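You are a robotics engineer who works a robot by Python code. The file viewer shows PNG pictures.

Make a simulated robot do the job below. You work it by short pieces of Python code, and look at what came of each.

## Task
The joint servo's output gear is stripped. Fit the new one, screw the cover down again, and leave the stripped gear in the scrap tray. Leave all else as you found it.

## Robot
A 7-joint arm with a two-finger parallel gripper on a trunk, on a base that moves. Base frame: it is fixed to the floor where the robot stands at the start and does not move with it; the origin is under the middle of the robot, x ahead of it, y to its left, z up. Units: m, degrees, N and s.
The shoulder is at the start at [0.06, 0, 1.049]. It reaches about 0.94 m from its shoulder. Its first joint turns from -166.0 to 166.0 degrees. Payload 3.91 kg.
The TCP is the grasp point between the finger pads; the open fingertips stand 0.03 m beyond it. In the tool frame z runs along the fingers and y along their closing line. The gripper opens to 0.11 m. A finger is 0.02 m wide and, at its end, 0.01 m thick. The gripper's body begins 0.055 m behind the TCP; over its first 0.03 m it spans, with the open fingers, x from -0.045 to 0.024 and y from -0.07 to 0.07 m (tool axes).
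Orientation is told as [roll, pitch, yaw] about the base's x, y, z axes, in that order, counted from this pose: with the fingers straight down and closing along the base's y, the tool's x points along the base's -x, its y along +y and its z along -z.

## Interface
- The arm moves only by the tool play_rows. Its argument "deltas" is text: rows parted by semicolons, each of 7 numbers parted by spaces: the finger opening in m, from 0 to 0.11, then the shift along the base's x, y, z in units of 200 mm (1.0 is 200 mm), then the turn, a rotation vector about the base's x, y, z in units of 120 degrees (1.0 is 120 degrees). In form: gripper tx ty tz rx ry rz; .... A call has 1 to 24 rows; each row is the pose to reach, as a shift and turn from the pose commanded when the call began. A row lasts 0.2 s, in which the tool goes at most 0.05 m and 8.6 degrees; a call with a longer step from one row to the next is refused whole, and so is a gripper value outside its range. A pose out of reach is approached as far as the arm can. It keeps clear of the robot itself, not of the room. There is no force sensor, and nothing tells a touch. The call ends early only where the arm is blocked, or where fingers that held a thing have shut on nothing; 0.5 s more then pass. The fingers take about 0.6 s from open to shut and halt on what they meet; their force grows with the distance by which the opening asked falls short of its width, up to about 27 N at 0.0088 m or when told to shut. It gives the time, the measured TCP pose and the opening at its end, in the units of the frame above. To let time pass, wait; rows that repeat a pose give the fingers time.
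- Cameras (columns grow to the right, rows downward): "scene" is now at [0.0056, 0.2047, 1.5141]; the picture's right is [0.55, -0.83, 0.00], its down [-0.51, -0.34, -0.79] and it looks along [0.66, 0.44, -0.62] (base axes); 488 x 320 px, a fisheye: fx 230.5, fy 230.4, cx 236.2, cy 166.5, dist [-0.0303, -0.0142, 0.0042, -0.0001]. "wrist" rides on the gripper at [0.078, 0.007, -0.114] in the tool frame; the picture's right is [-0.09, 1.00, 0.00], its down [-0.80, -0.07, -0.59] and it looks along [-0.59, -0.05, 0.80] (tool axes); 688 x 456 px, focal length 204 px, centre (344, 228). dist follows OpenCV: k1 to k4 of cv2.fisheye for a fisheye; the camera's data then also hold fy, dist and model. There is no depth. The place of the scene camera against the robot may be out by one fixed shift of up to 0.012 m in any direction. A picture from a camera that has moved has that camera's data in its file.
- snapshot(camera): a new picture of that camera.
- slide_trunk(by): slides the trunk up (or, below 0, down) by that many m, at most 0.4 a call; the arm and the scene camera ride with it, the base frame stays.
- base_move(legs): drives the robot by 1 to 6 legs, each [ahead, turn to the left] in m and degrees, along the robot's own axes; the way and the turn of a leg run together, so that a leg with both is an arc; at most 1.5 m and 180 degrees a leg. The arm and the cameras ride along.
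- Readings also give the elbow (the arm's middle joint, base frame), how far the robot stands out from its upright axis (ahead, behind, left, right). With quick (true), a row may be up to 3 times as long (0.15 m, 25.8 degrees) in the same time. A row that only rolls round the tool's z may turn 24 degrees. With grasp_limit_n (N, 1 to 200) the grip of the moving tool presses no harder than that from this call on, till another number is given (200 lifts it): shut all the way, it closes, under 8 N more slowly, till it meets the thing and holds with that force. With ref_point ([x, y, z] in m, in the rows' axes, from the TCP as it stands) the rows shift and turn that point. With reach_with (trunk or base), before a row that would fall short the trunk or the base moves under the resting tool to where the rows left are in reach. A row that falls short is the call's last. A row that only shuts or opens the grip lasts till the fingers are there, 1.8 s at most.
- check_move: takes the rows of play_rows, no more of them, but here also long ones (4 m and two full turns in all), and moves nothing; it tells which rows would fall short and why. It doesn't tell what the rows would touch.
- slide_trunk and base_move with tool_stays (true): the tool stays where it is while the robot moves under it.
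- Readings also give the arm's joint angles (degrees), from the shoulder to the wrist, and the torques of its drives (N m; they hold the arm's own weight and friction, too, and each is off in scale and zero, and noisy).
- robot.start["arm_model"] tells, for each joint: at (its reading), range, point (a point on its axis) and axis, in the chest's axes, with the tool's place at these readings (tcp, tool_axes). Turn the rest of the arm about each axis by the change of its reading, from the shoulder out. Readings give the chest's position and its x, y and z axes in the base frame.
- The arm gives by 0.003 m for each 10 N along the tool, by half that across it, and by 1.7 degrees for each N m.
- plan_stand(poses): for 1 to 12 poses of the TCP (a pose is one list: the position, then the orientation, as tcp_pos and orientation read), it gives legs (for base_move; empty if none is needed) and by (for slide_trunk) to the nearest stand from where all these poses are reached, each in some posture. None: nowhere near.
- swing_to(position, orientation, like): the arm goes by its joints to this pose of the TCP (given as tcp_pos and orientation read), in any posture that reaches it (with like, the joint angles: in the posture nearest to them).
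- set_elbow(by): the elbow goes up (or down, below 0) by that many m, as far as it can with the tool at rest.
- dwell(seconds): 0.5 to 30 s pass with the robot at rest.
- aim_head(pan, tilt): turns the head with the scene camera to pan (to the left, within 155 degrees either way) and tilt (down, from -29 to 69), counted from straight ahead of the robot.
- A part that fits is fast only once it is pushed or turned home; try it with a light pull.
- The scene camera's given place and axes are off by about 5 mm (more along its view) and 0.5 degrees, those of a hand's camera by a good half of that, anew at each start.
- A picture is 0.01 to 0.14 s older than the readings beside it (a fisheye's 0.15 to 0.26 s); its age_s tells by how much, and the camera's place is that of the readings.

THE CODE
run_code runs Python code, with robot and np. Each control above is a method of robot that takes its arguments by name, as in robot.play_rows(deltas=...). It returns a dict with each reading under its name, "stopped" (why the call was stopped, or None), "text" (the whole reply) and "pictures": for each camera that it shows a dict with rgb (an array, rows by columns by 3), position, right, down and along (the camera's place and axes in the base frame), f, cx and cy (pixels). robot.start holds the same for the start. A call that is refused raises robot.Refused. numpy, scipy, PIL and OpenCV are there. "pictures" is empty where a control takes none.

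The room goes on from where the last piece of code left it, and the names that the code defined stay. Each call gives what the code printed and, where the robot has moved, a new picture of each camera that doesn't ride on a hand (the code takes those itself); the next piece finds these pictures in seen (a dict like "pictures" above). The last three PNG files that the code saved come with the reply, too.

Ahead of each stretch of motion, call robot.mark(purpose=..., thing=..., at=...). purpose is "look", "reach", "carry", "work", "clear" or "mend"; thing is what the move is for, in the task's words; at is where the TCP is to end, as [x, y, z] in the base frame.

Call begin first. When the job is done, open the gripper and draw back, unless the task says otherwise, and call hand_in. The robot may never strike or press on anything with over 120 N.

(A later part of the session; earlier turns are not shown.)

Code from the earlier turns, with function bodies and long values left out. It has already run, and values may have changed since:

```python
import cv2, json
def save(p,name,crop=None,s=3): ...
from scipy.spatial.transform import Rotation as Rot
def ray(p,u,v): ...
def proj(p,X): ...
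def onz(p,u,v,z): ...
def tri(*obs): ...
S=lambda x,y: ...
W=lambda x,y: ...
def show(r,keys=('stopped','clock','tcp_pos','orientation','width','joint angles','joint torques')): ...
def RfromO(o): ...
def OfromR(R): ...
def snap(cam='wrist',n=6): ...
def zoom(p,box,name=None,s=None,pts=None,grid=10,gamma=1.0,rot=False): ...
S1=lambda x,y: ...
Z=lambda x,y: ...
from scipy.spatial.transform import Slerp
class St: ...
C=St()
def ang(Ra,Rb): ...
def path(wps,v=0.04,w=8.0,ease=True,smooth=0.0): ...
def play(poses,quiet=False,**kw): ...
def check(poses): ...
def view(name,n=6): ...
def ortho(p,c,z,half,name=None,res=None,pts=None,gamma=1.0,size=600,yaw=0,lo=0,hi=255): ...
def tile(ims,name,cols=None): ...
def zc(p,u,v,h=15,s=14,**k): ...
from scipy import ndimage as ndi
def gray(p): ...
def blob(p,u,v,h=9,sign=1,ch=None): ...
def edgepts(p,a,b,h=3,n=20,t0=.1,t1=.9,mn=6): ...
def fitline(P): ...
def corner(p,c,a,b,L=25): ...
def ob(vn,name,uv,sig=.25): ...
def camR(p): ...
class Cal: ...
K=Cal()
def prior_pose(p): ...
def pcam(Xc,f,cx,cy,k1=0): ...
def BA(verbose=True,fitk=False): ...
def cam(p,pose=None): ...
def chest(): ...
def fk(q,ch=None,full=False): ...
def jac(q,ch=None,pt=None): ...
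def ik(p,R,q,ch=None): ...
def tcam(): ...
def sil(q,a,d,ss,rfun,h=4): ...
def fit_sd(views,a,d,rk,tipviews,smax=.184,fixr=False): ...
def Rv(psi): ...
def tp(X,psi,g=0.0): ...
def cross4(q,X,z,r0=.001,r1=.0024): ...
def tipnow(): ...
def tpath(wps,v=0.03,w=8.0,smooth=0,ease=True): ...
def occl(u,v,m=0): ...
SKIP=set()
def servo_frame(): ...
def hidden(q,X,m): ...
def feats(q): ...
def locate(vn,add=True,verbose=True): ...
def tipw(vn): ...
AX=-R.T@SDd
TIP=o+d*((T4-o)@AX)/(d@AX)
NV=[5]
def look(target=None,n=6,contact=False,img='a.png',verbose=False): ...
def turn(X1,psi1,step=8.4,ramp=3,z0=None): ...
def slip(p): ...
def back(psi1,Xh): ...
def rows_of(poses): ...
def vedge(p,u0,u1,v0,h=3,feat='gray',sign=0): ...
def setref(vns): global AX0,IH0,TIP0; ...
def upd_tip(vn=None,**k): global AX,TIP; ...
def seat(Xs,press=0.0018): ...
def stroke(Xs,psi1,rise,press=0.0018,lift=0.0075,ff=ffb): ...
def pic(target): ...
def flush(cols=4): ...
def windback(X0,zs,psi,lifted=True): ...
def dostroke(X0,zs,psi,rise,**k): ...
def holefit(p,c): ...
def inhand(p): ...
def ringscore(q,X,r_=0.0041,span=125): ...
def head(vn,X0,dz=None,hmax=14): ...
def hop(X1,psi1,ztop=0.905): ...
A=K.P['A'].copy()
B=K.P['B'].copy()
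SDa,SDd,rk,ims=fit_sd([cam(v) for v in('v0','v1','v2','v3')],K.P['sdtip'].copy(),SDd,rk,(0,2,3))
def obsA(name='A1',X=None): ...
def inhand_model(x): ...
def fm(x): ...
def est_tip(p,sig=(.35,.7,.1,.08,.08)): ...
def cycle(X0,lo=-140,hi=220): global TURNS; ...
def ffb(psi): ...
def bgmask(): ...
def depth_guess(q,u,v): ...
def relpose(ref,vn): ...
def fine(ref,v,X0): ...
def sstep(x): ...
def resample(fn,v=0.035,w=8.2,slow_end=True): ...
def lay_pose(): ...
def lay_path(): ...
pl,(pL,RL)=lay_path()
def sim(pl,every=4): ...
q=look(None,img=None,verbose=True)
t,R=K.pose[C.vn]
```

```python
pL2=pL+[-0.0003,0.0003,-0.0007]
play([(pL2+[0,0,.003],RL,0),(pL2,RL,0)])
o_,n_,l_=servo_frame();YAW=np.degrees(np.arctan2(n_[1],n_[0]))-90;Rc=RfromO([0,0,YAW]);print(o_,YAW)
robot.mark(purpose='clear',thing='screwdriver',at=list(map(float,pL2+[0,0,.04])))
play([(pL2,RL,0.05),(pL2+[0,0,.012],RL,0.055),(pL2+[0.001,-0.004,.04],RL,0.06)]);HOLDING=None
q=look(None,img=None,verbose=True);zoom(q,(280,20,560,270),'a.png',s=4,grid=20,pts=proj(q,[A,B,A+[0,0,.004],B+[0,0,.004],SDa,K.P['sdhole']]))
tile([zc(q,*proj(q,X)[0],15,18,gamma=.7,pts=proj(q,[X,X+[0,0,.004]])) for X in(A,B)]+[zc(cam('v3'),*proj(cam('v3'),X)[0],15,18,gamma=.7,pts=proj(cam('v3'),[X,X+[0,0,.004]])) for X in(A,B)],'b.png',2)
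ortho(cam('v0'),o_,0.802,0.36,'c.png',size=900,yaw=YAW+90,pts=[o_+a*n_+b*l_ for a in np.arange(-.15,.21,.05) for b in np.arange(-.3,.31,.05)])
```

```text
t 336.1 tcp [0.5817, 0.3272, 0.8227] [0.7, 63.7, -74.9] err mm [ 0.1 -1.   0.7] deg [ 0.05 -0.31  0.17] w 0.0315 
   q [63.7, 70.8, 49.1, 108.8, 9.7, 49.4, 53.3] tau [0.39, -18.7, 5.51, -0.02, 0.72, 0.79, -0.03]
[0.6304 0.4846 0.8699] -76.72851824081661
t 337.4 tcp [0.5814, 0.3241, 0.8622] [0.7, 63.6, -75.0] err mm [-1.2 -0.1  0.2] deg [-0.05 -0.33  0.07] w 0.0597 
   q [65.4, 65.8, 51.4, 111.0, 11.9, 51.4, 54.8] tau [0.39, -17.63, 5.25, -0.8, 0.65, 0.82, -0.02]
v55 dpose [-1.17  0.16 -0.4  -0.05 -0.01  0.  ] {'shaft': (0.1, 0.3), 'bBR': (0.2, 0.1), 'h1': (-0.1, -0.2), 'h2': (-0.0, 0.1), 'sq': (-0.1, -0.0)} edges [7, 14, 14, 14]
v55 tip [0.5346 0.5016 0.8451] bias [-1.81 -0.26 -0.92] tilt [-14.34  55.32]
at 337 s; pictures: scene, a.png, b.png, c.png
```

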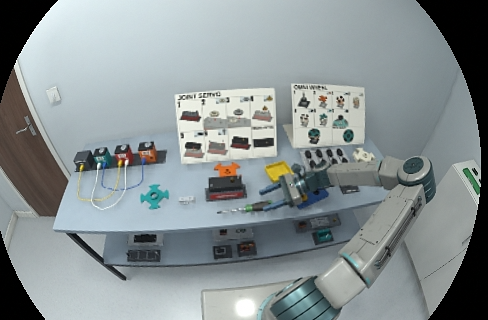

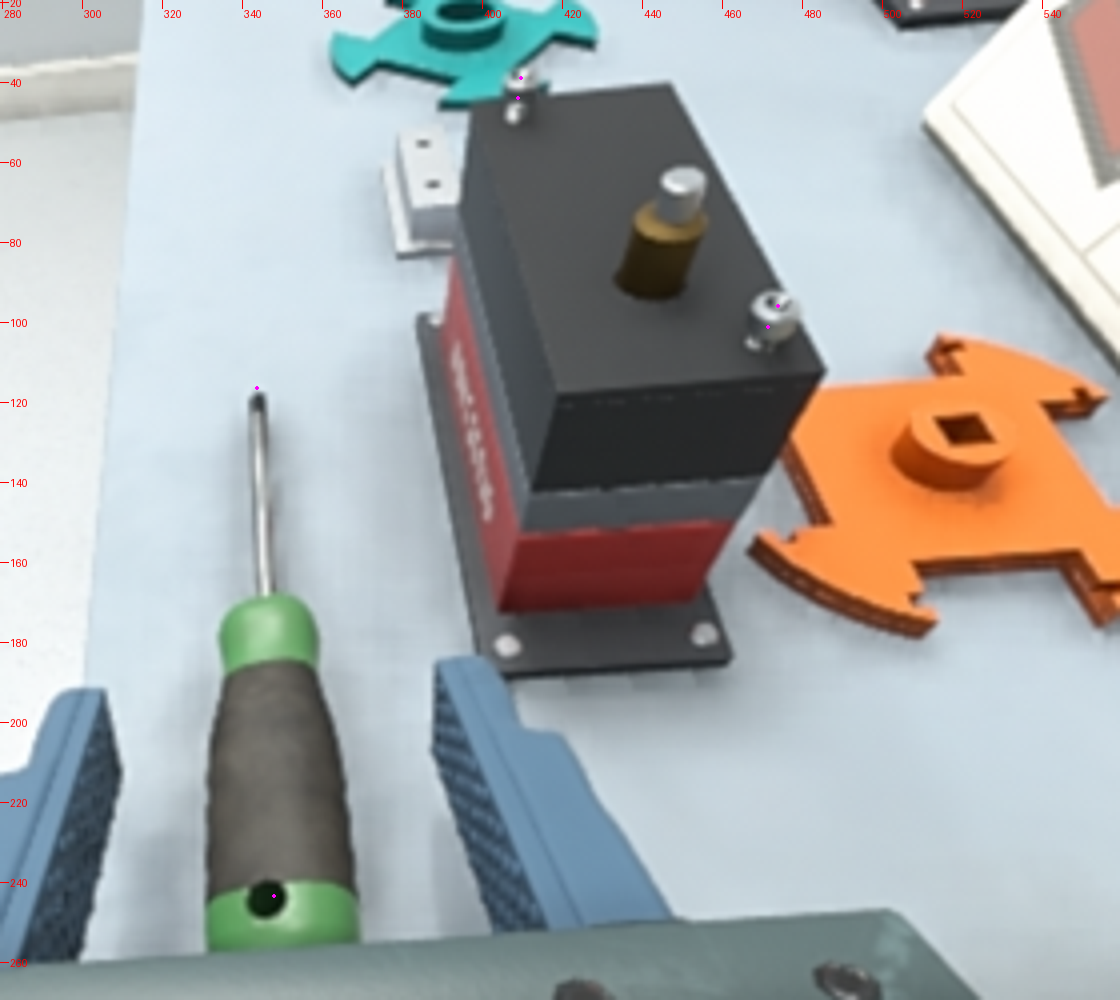

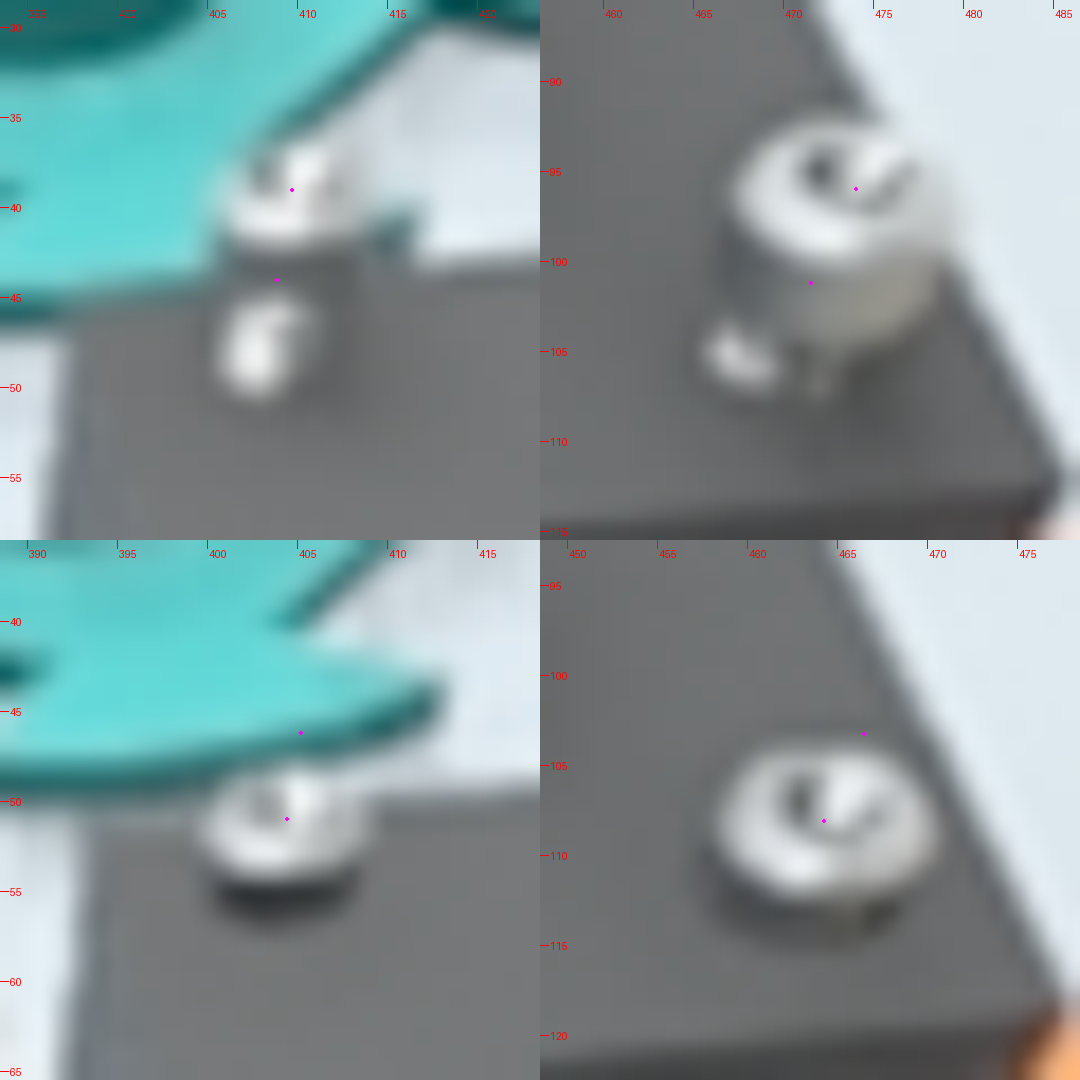

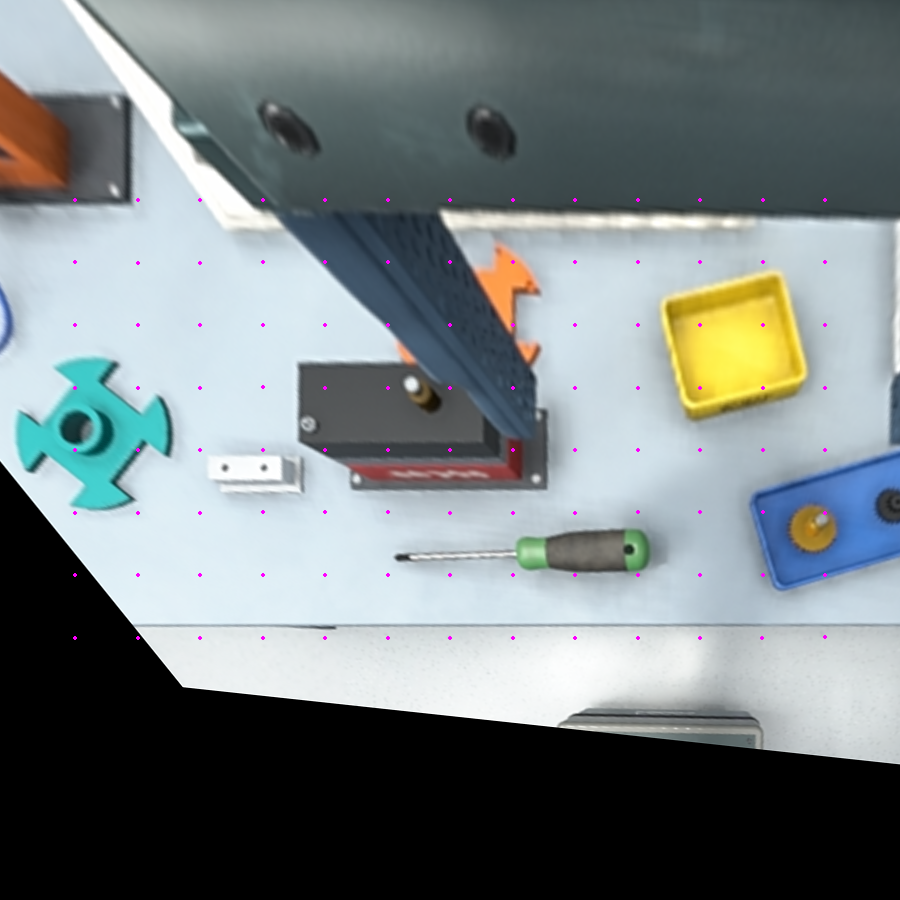

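```python
def zon(q,X,u,v):
    zs=np.arange(.79,.95,.0001);P=proj(q,np.c_[np.full_like(zs,X[0]),np.full_like(zs,X[1]),zs]);i=np.linalg.norm(P-[u,v],axis=1).argmin();return round(zs[i],4)
print(zon(cam('v55'),K.P['cFR'],412.3,142.3),zon(cam('v4'),K.P['cFR'],423.3,108),zon(cam('v4'),K.P['cFR'],419,123))
pc=np.r_[o_[:2],0.880]
pl=path([([0.60,0.38,0.94],Slerp([0,1],Rot.from_matrix([C.R,Rc]))(0.5).as_matrix(),0.07),(pc+[0,0,0.06],Rc,0.075),(pc+[0,0,0.027],Rc,0.075)],v=0.03,smooth=1.5);check(pl);sim(pl)
robot.mark(purpose='reach',thing='servo cover',at=list(map(float,pc)))
play(pl)
def lk(verbose=True,contact=False,n=6):
    NV[0]+=1;vn='v%d'%NV[0];p=view(vn,n);p['contact']=contact;q=locate(vn,verbose=verbose);C.vn=vn;t,R=K.pose[vn]
    C.dt=t-C.p;C.dr=Rot.from_matrix(R@C.R.T).as_rotvec(degrees=True);print(vn,'tcp',t,'vs cmd',(C.dt*1e3).round(2),C.dr.round(2));return q
q=lk();zoom(q,(230,20,470,270),'a.png',s=4,grid=20)
```

```text
0.8466 0.8459 0.834
every row is in reach
0 [ 64.  62.  52. 112.  12.  49.  57.] [0.41 0.01 1.21] [0.63 0.16 0.98]
4 [ 44.  37.  46. 114.   6.  42.  80.] [0.4  0.15 1.34] [0.63 0.29 1.11]
8 [  5.  33.  24. 103. -18.  47. 117.] [0.41 0.3  1.35] [0.63 0.48 1.14]
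10 [  3.  36.  23. 103. -19.  45. 118.] [0.42 0.31 1.34] [0.63 0.48 1.11]
t 340.1 tcp [0.6286, 0.4824, 0.9079] [0.1, 0.1, -76.7] err mm [-1.8 -2.2  0.9] deg [ 0.12 -0.07  0.03] w 0.0759 
   q [3.8, 35.9, 23.8, 103.6, -19.6, 44.5, 118.8] tau [0.45, -18.18, 0.68, -4.59, -0.11, -0.07, -0.04]
v56 dpose [-0.95 -0.2   0.13  0.04  0.07  0.  ] {'bFL': (0.2, 0.0), 'bBL': (0.2, 0.3), 'sq': (-0.1, -0.2)} edges [7, 7, 12]
v56 tcp [0.6282 0.4836 0.9076] vs cmd [-2.15 -1.02  0.65] [0.08 0.04 0.03]
at 340 s; pictures: scene, a.png
```

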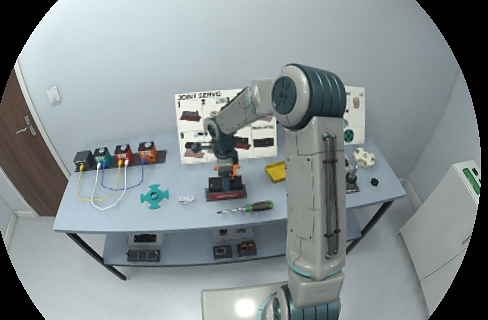

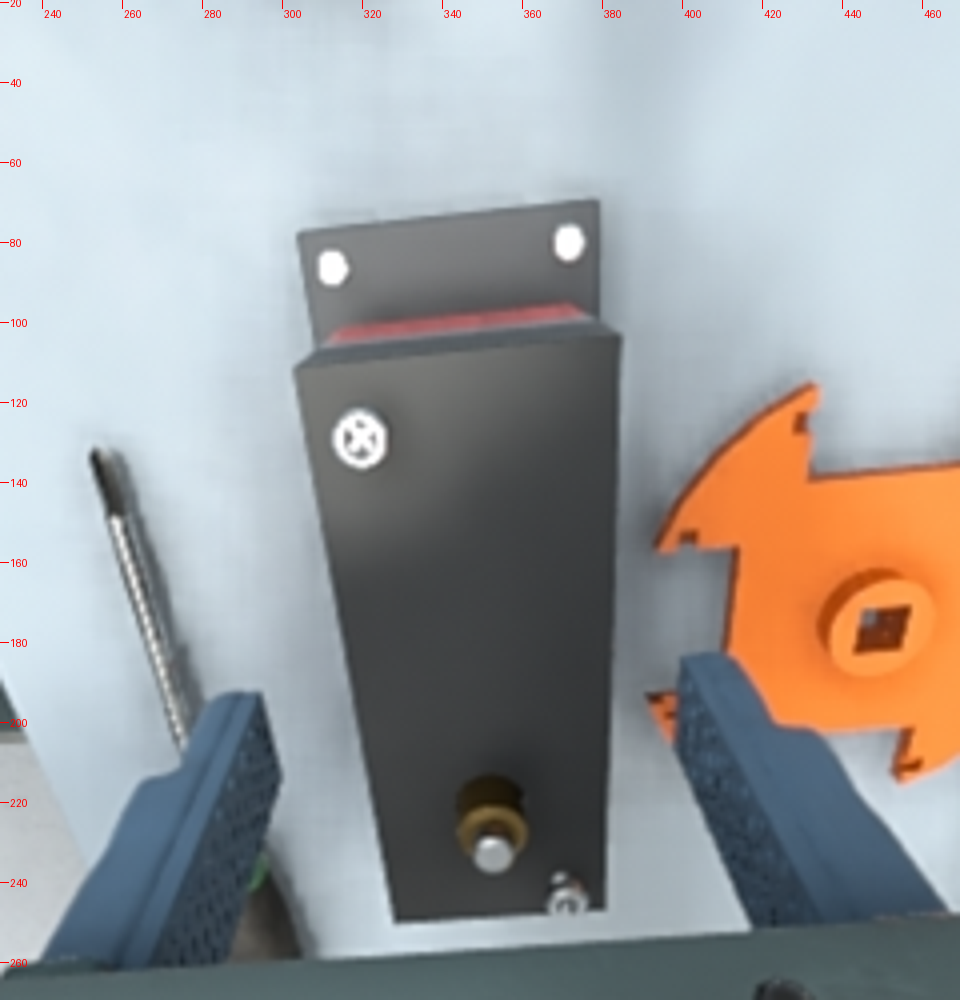

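```python
pc=np.r_[o_[:2],0.8805]-np.r_[C.dt[:2]*.9,0]
play(path([(pc,Rc,0.066)],v=0.012)+[(pc,Rc,0)])
q=lk(contact=True);vCov0=C.vn;zoom(q,(230,20,470,270),'a.png',s=4,grid=20);COVpose=K.pose[C.vn];COVcmd=(C.p.copy(),C.R.copy())
```

```text
t 342.1 tcp [0.6302, 0.4834, 0.8803] [-0.3, 0.2, -76.7] err mm [-2.1 -2.1 -0.2] deg [0.13 0.34 0.03] w 0.0513 
   q [2.6, 38.9, 22.1, 103.3, -20.5, 42.0, 119.4] tau [1.01, -18.96, 0.58, -5.99, -0.31, -0.47, -0.02]
v57 dpose [-0.55 -0.6   0.01  0.17 -0.23  0.01] {'bFL': (-0.2, 0.1), 'bBL': (-0.1, 0.2), 'sq': (-0.1, -0.0)} edges [5, 6, 13]
v57 tcp [0.6308 0.4833 0.8808] vs cmd [-1.45 -2.22  0.34] [ 0.23  0.06 -0.01]
at 342 s; pictures: scene, a.png
```

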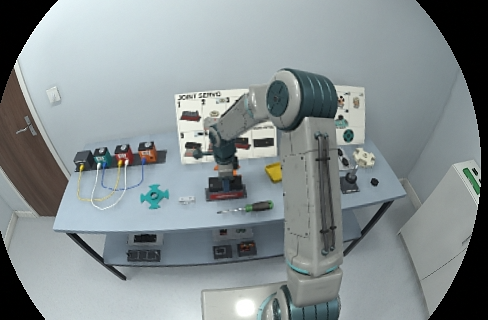

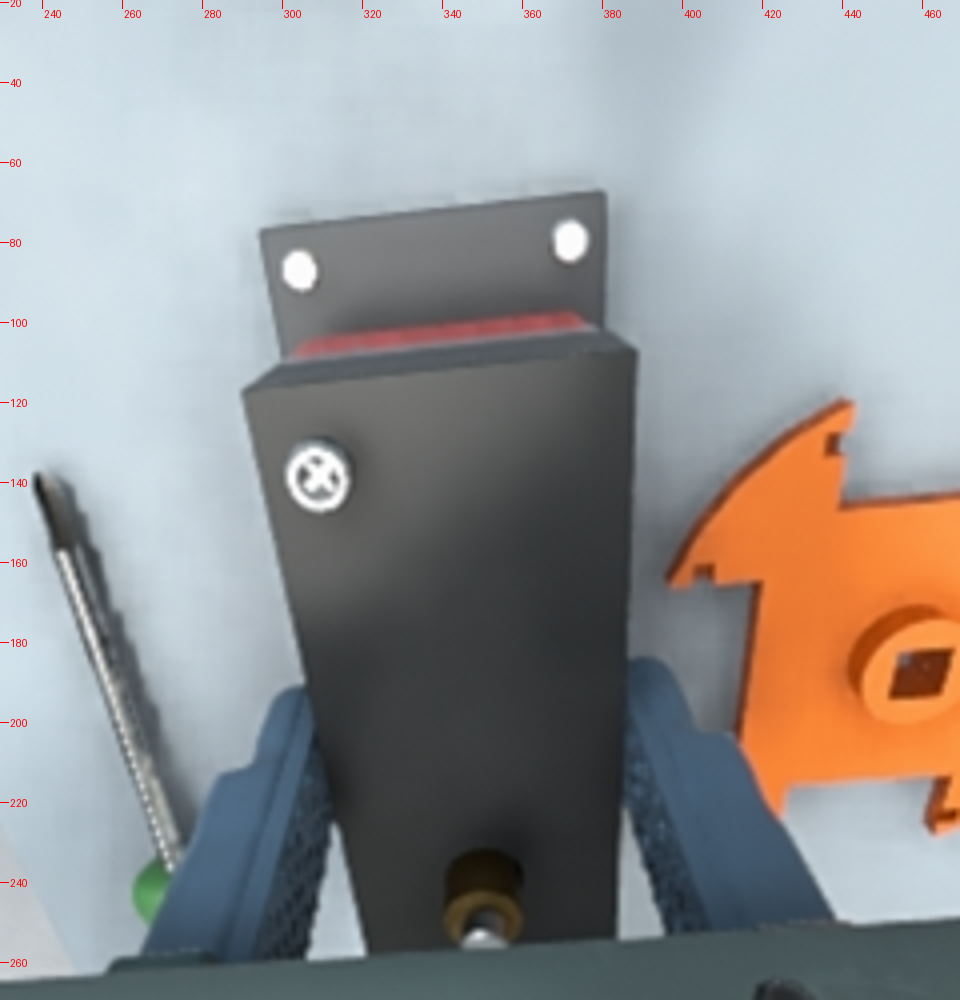

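```python
COVER=False;SKIP|={'shaft'}
pPark=o_+0.065*n_+0.14*l_;pPark[2]=0.8805-0.046
robot.mark(purpose='carry',thing='servo cover',at=list(map(float,pPark)))
p1=pc+[-0.0008,-0.0007,0.009]
play(path([(p1,Rc,0)],v=0.003))
q=lk(contact=True);zoom(q,(230,20,470,270),'a.png',s=4,grid=20)
```

```text
t 343.3 tcp [0.6322, 0.4836, 0.8895] [-0.2, 0.2, -76.7] err mm [ 0.7 -1.2  0. ] deg [0.15 0.24 0.03] w 0.0513 
   q [3.0, 37.9, 22.5, 103.3, -19.9, 42.9, 118.8] tau [1.06, -19.57, 0.68, -4.86, -0.07, -0.02, 0.01]
v58 dpose [-0.74 -0.05  0.05 -0.01  0.04  0.05] {'bFL': (-0.1, -0.1), 'bBL': (0.2, 0.2), 'sq': (0.0, -0.1)} edges []
v58 tcp [0.6314 0.4831 0.8901] vs cmd [-0.04 -1.78  0.58] [0.03 0.23 0.06]
at 343 s; pictures: scene, a.png
```

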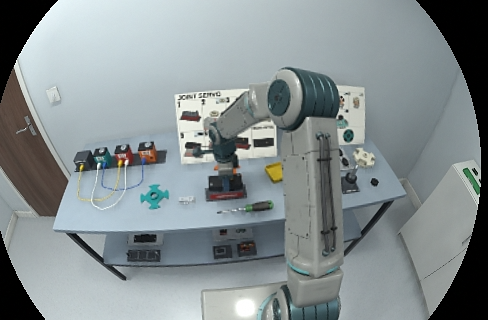

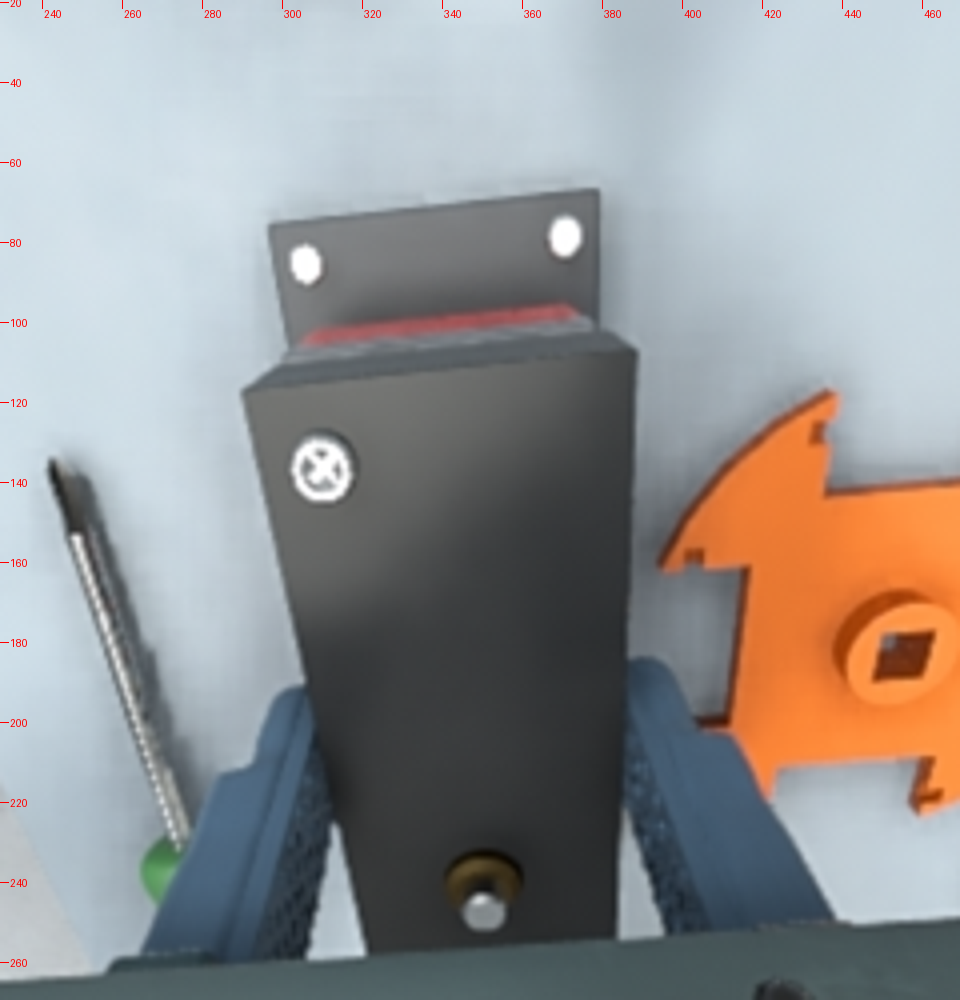

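```python
pl=path([(p1+[-0.0004,0,0.056],Rc,0),(np.r_[(p1+l_*0.10+n_*.046)[:2],p1[2]+0.056],Rc,0),(pPark+[0,0,0.07],Rc,0),(pPark+[0,0,0.004],Rc,0)],v=0.02,smooth=0.5)+[(pPark+[0,0,-0.0003],Rc,0)]
check(pl);play(pl)
q=lk(contact=True);zoom(q,(130,20,570,290),'a.png',s=3,grid=20);vPark=C.vn
p=snap('scene',8);zoom(p,(160,140,280,220),'b.png')
```

```text
every row is in reach
t 347.1 tcp [0.6622, 0.6363, 0.8368] [0.1, -0.1, -76.7] err mm [0.7 0.5 2.6] deg [-0.07 -0.12  0.03] w 0.0513 
   q [-13.1, 55.7, 20.9, 77.4, -22.4, 50.8, 128.6] tau [0.85, -22.06, 0.33, -3.89, -0.19, 0.13, 0.06]
v59 dpose [ 0.45 -0.34 -0.18  0.01 -0.02  0.05] {'h1': (-0.1, 0.1), 'h2': (0.0, -0.1)} edges []
v59 tcp [0.6624 0.6356 0.8363] vs cmd [ 0.95 -0.21  2.07] [-0.02 -0.11  0.03]
at 347 s; pictures: scene, a.png, b.png
```

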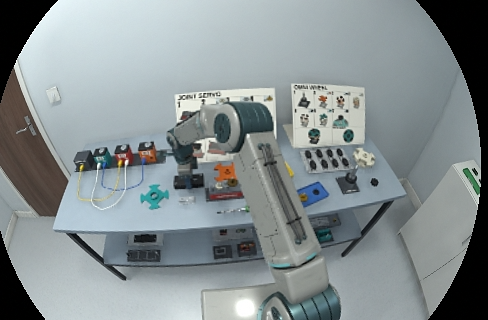

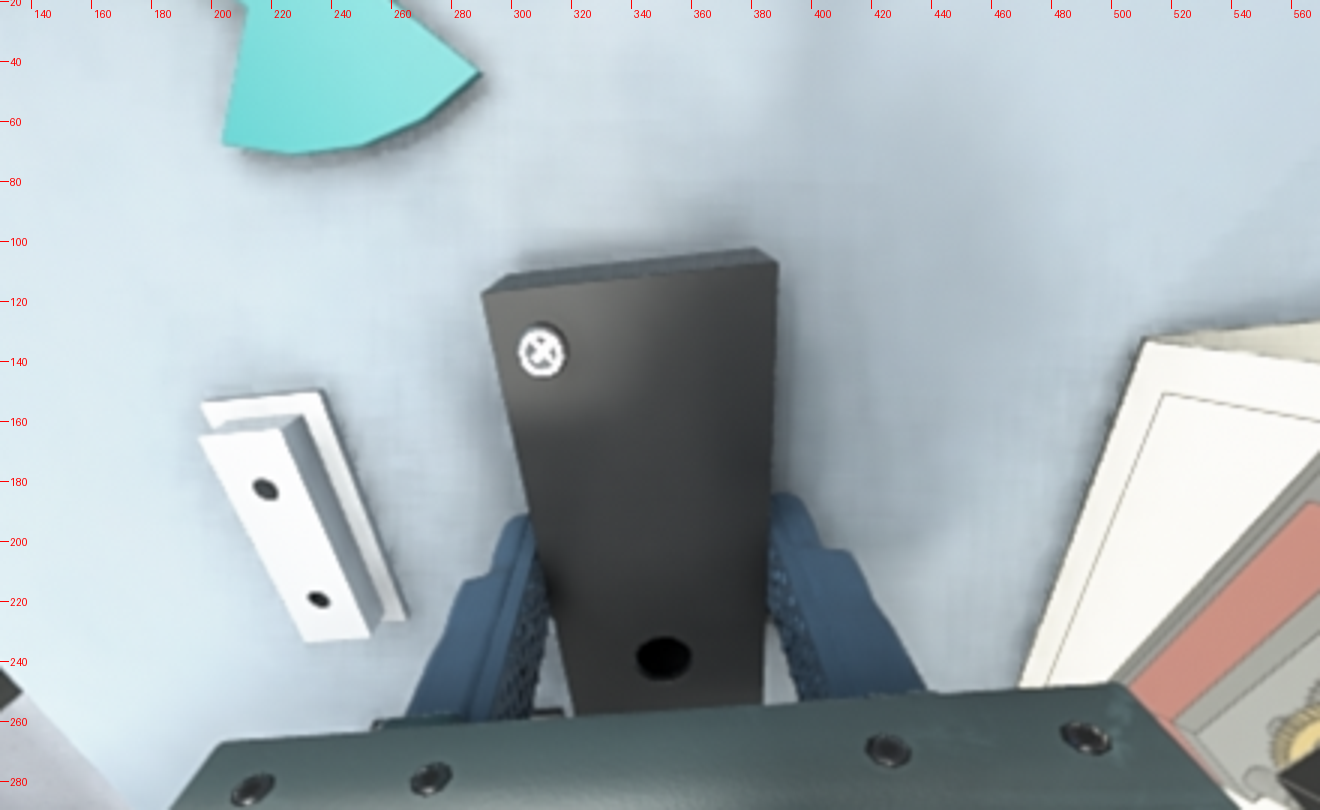

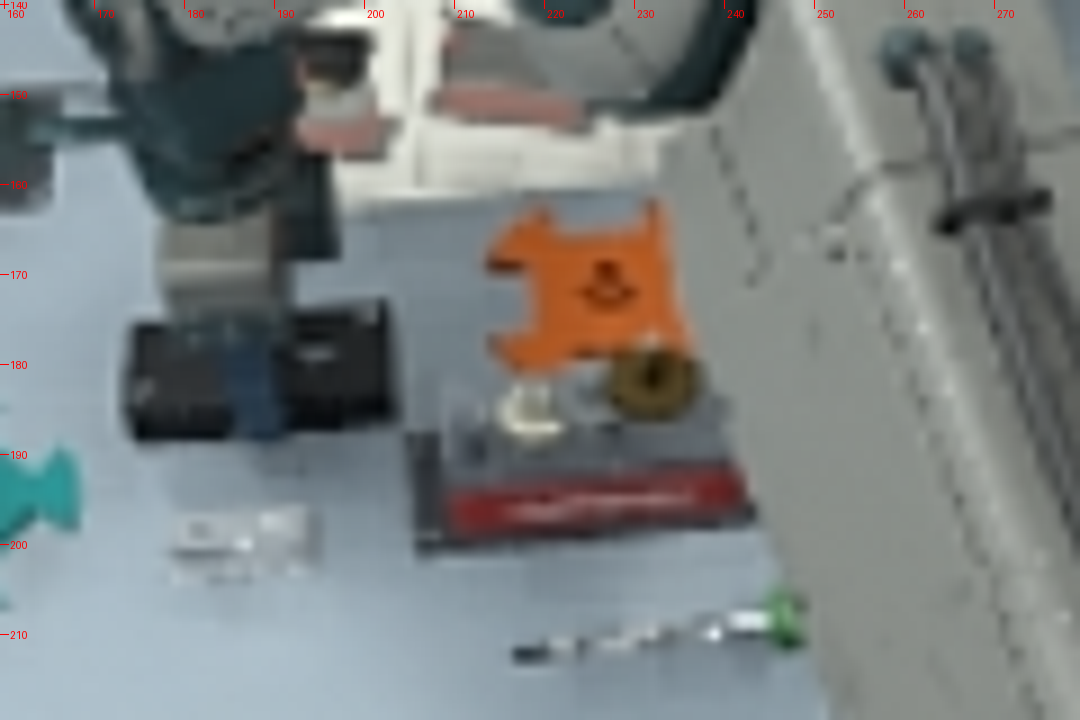

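```python
G=K.P['shaft'].copy();pPk=C.p.copy()+[0,0,-0.0005]
robot.mark(purpose='clear',thing='servo cover',at=list(map(float,pPk+[0,0,.05])))
play([(pPk,Rc,0),(pPk,Rc,0.07),(pPk+[0,0,.015],Rc,0.07),(pPk+[0,0,.045],Rc,0.07)],quiet=True)
q=lk();vPark2=C.vn;zoom(q,(180,20,520,270),'b.png',s=3,grid=20)
robot.mark(purpose='reach',thing='stripped gear',at=[float(G[0]),float(G[1]),0.897])
pl=path([(pPk-l_*.03+[0,0,.105],Rc,0.06),(np.r_[G[:2],0.945],Rc,0.055),(np.r_[G[:2],0.922],Rc,0.055)],v=0.03,smooth=.7)
play(pl);q=lk();vG1=C.vn;zoom(q,(270,40,430,230),'a.png',s=6,grid=20,gamma=.8)
```

```text
v60 dpose [-0.69 -0.45  0.44 -0.03  0.09  0.04] {'h1': (0.0, 0.0), 'h2': (0.1, -0.1)} edges []
v60 tcp [0.6614 0.6346 0.8799] vs cmd [-0.09 -1.25  1.17] [-0.08 -0.03  0.08]
t 350.9 tcp [0.638, 0.4583, 0.9209] [-0.1, 0.2, -76.7] err mm [ 1.8 -1.2 -1.1] deg [0.17 0.14 0.03] w 0.0548 
   q [7.3, 34.4, 24.3, 103.7, -18.6, 45.9, 115.1] tau [0.29, -18.32, 0.69, -5.43, -0.14, 0.07, 0.0]
v61 dpose [ 0.01 -0.4   0.33 -0.03 -0.04 -0.02] {'bFL': (-0.0, -0.1), 'bBL': (0.1, 0.2), 'sq': (-0.0, -0.1)} edges []
v61 tcp [0.637  0.4586 0.9217] vs cmd [ 0.79 -0.86 -0.31] [0.09 0.1  0.02]
at 351 s; pictures: scene, b.png, a.png
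```

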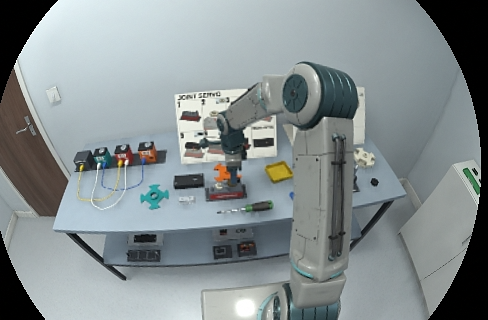

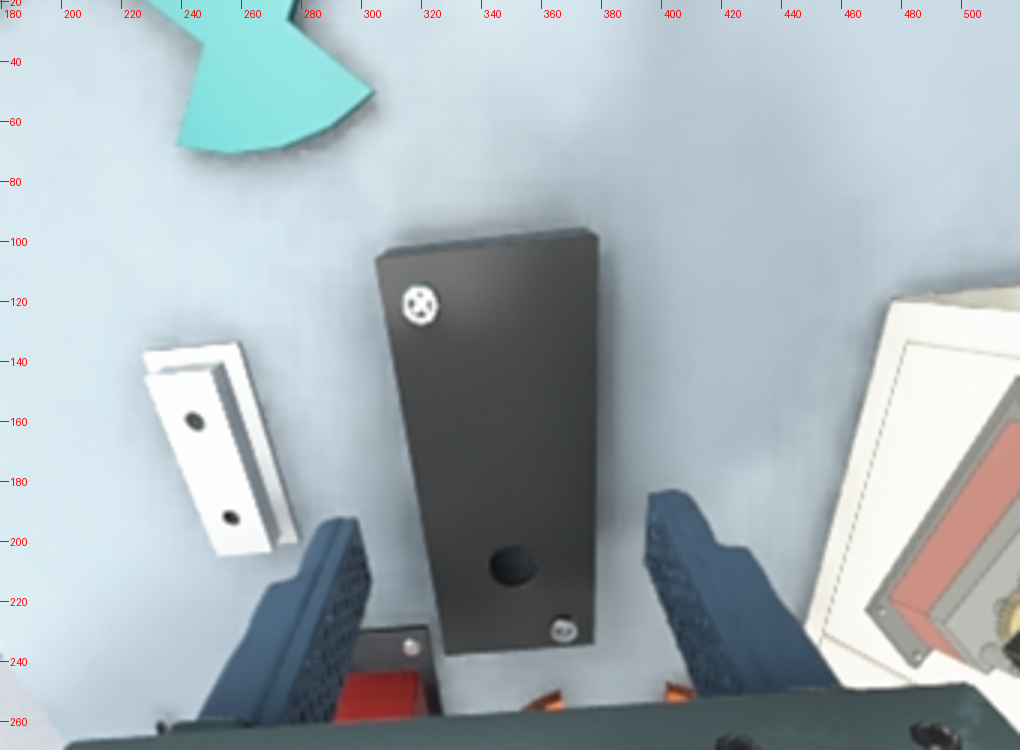

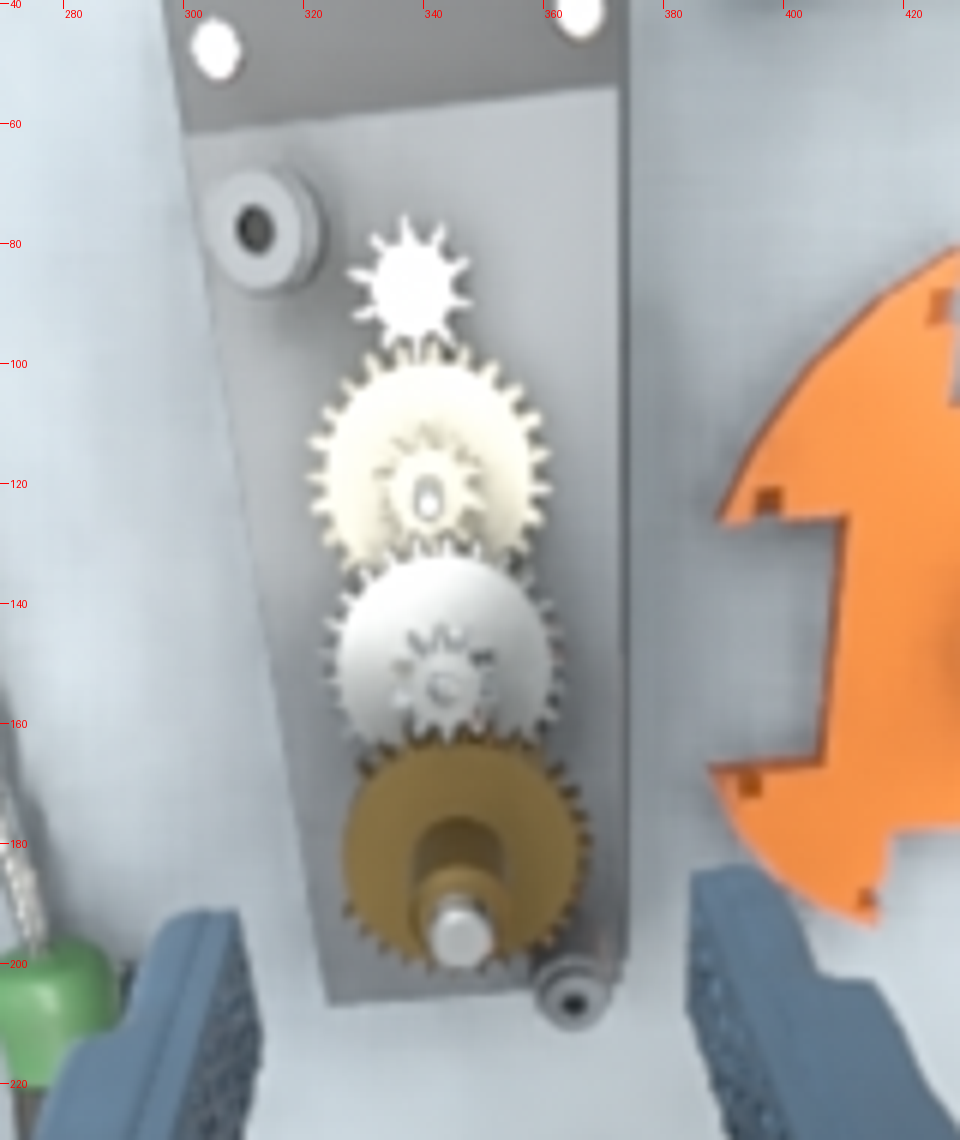

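```python
def ringvals(q,X,r_,n=360,feat='gray'):
    th=np.arange(n)*2*np.pi/n;uv=proj(q,np.stack([X[0]+r_*np.cos(th),X[1]+r_*np.sin(th),np.full(n,X[2])],1)).astype(np.float32);f=q['f32']
    g={'gray':lambda:f.mean(2),'blue':lambda:-f[...,2],'yellow':lambda:f[...,0]-f[...,2],'red':lambda:f[...,0]}[feat]()
    return th,cv2.remap(np.ascontiguousarray(g),uv[None,:,0],uv[None,:,1],cv2.INTER_CUBIC)[0]
def teeth(q,X,r_,Ns,feat='gray',arc=None):
    th,v=ringvals(q,X,r_,720,feat);v=v-ndi.gaussian_filter1d(v,720/np.mean(Ns)/2,mode='wrap')
    w=np.ones(720) if arc is None else (np.abs((np.degrees(th)-arc[0]+180)%360-180)<arc[1])*1.
    return [(int(N),round(float(np.degrees(np.angle(c))/N),2),round(float(abs(c)),1)) for N in Ns for c in[(w*v*np.exp(1j*N*th)).sum()/w.sum()]]
q=cam(vG1);print('disc',zon(q,G,346,181.6),'boss top',zon(q,G,346.3,191),'top',zon(q,G,346.3,196),'postA',zon(q,A,311.8,77.5),'postB',zon(q,B,365.2,206.4))
for z in(.862,.863,.864,.865): print(z,teeth(q,np.r_[G[:2],z],.0178,range(30,38),'blue'))
G2=G+l_*0.022
tile([ortho(q,G+l_*.01,.863,.035,size=700,yaw=YAW,pts=[G,G2]),ortho(q,G2,.863,.012,size=700,yaw=YAW,pts=[G2],lo=100,hi=240)],'a.png')
```

```text
disc 0.861 boss top 0.8796 top 0.8883 postA 0.869 postB 0.8657
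0.862 [(30, 1.85, 2.2), (31, 4.89, 1.8), (32, -4.05, 1.5), (33, 0.28, 0.8), (34, 4.44, 1.0), (35, -2.86, 0.7), (36, -0.34, 0.8), (37, 1.17, 0.7)]
0.863 [(30, 2.04, 1.0), (31, 5.67, 1.3), (32, -4.06, 1.3), (33, -0.89, 0.7), (34, 4.04, 0.8), (35, -2.21, 0.5), (36, 0.23, 0.9), (37, 1.42, 0.7)]
0.864 [(30, -3.2, 0.3), (31, -4.83, 1.1), (32, -3.76, 1.1), (33, -1.75, 0.6), (34, 3.18, 0.8), (35, -0.78, 0.1), (36, 0.74, 0.8), (37, 1.56, 0.6)]
0.865 [(30, -3.35, 1.4), (31, -3.89, 1.0), (32, -3.05, 0.7), (33, -2.29, 0.4), (34, 2.59, 0.8), (35, 3.54, 0.3), (36, 1.59, 0.7), (37, 1.71, 0.4)]
at 351 s; pictures: a.png
```

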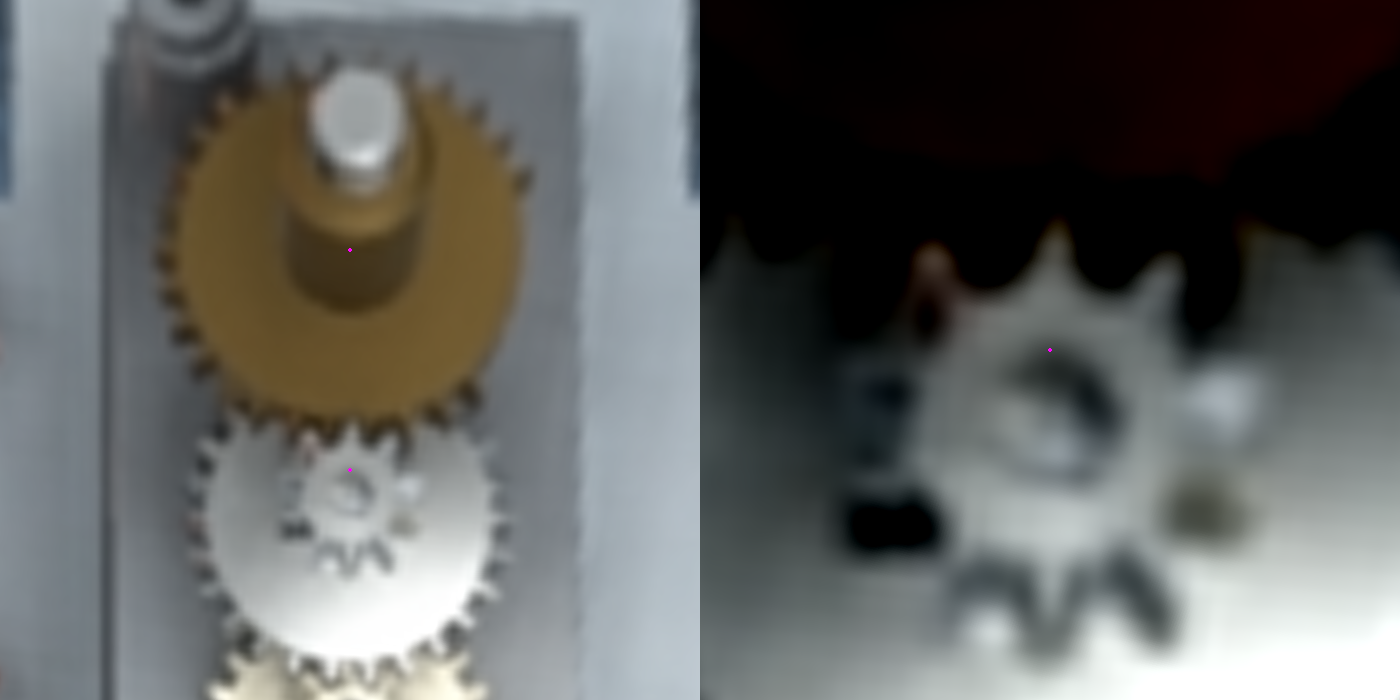

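```python
print(teeth(q,np.r_[G[:2],.861],.0182,range(28,33),'blue'),teeth(q,np.r_[G[:2],.861],.0182,range(28,33),'yellow'))
pG=np.r_[G[:2],0.896]-np.r_[C.dt[:2]*.8,0]
play(path([(pG,Rc,0.026)],v=0.011)+[(pG,Rc,0)])
q=lk(contact=True);vG2=C.vn;zoom(q,(270,20,430,265),'a.png',s=5,grid=20,gamma=.8,pts=proj(q,[G,np.r_[G[:2],.861]]))
```

```text
[(28, -5.81, 0.9), (29, -1.48, 1.2), (30, 1.46, 4.6), (31, 4.36, 2.8), (32, -4.1, 1.8)] [(28, -4.01, 0.4), (29, -1.51, 0.6), (30, 0.89, 0.8), (31, -2.3, 0.1), (32, -4.4, 0.1)]
t 352.6 tcp [0.6363, 0.4596, 0.8945] [-0.1, 0.1, -76.5] err mm [ 0.7 -0.6 -1.5] deg [0.07 0.12 0.23] w 0.0134 
   q [5.9, 36.9, 22.8, 104.2, -19.7, 43.0, 116.1] tau [0.6, -18.52, 0.83, -6.48, -0.25, -0.64, -0.02]
v62 dpose [-0.32  0.37  0.27  0.07  0.01 -0.11] {'bFL': (-0.0, 0.0), 'bBL': (0.0, 0.2), 'sq': (0.0, -0.1)} edges []
v62 tcp [0.6363 0.4598 0.8954] vs cmd [ 0.65 -0.35 -0.63] [0.09 0.16 0.09]
at 353 s; pictures: scene, a.png
```

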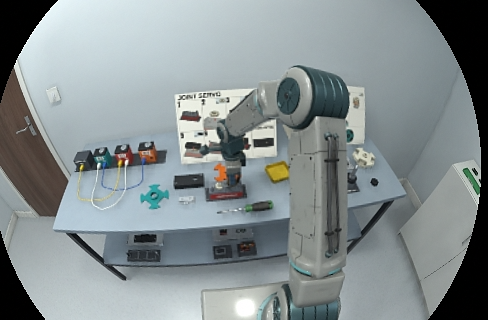

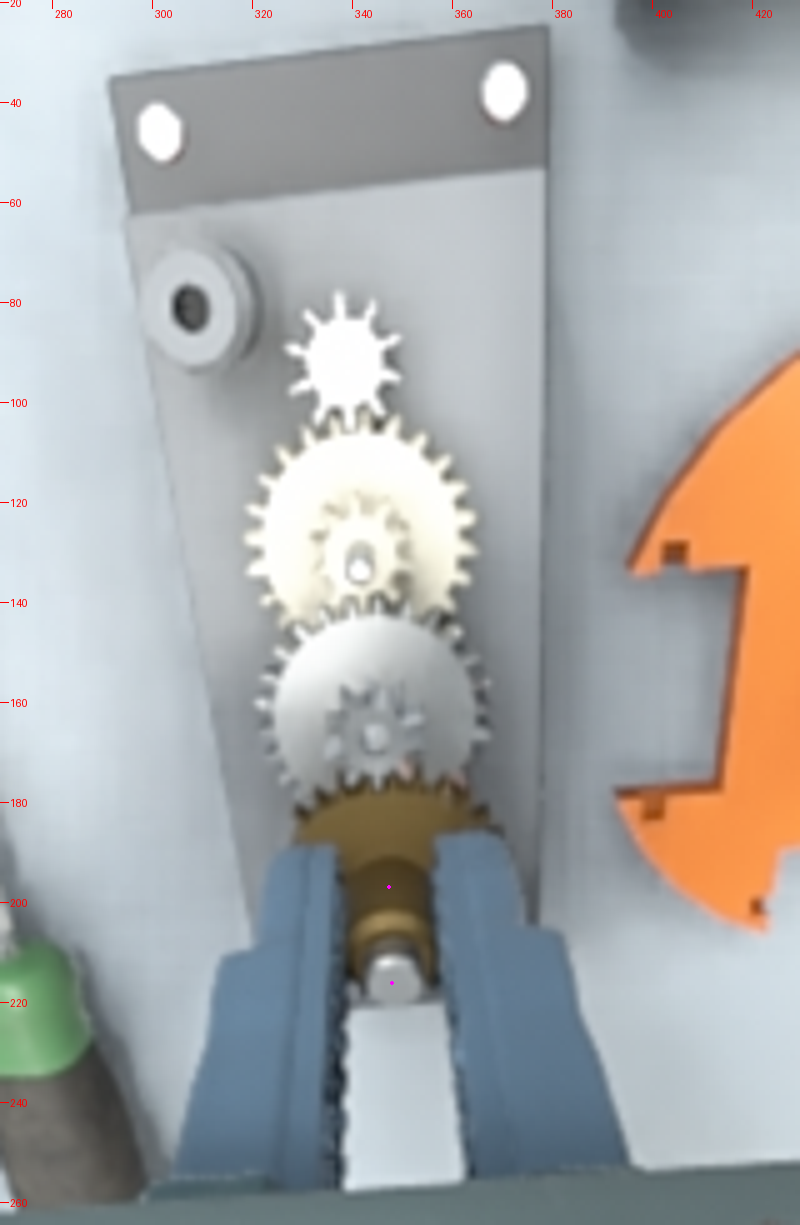

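```python
pY=o_+0.074*n_-0.226*l_;pY[2]=0.845
robot.mark(purpose='carry',thing='stripped gear',at=list(map(float,pY)))
play(path([(pG+[-0.0003,0,0.026],Rc,0)],v=0.006))
q=lk();vG3=C.vn;zoom(q,(270,20,430,265),'a.png',s=5,grid=20,gamma=.8,pts=proj(q,[np.r_[G[:2],z] for z in(.846,.857,.866)]))
```

```text
t 354.1 tcp [0.6364, 0.459, 0.9226] [-0.1, 0.1, -76.5] err mm [ 1.1 -1.2  0.6] deg [0.07 0.12 0.23] w 0.0134 
   q [6.7, 33.9, 23.7, 103.8, -18.0, 45.9, 114.7] tau [0.85, -18.42, 0.88, -4.97, 0.02, 0.1, -0.03]
v63 dpose [-0.4  -0.33  0.26 -0.01  0.03 -0.09] {'bFL': (-0.0, -0.0), 'bBL': (0.0, 0.2), 'sq': (0.0, -0.2)} edges []
v63 tcp [0.6361 0.4591 0.9228] vs cmd [ 0.78 -1.07  0.81] [0.05 0.1  0.06]
at 354 s; pictures: scene, a.png
```

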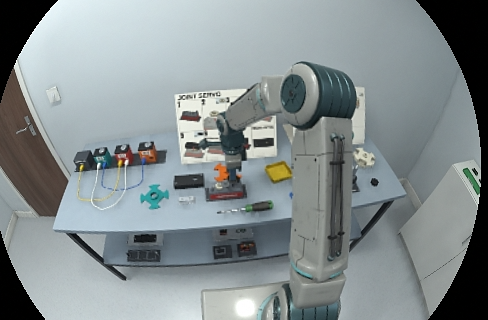

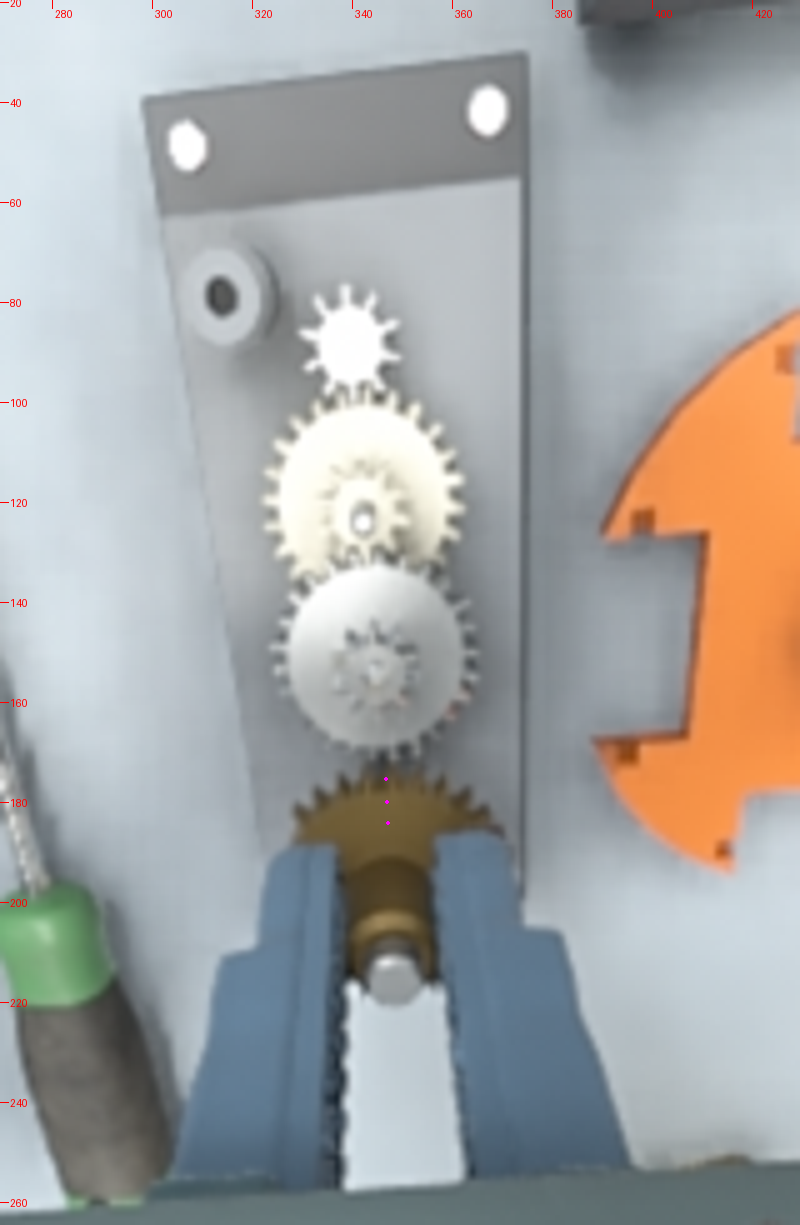

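```python
pm=np.r_[G[:2],0.932]-l_*0.10+n_*0.045
play(path([(C.p+[0,0,.008],Rc,0),(pm,Rc,0)],v=0.03,smooth=.25),quiet=True);q=lk();vG4=C.vn;zoom(q,(220,0,480,265),'a.png',s=4,grid=20,gamma=.8,pts=proj(q,[np.r_[G[:2],z] for z in(.846,.857,.866)]))
play(path([(np.r_[pY[:2],0.915],Rc,0),(np.r_[pY[:2],0.885],Rc,0)],v=0.03,smooth=.7));q=lk();vY=C.vn;zoom(q,(120,60,480,280),'b.png',s=4,grid=20,gamma=.8,pts=proj(q,[np.r_[pY[:2],.803]]))
```

```text
v64 dpose [ 0.54 -0.32 -0.02 -0.04 -0.08 -0.05] {'bFR': (0.0, 0.1), 'bBR': (-0.1, -0.2)} edges []
v64 tcp [0.705  0.3716 0.9329] vs cmd [ 2.03 -0.93  0.9 ] [0.08 0.03 0.1 ]
t 357.3 tcp [0.7537, 0.2809, 0.886] [-0.1, 0.2, -76.7] err mm [-0.6 -0.8  1. ] deg [0.17 0.14 0.03] w 0.0134 
   q [24.2, 46.7, 21.8, 86.6, -20.3, 50.7, 93.2] tau [0.42, -22.67, 1.07, -5.42, -0.07, -0.05, -0.01]
v65 dpose [0. 0. 0. 0. 0. 0.] {} edges []
v65 tcp [0.754  0.2816 0.8852] vs cmd [-0.29 -0.05  0.15] [0.13 0.11 0.04]
at 357 s; pictures: scene, a.png, b.png
```

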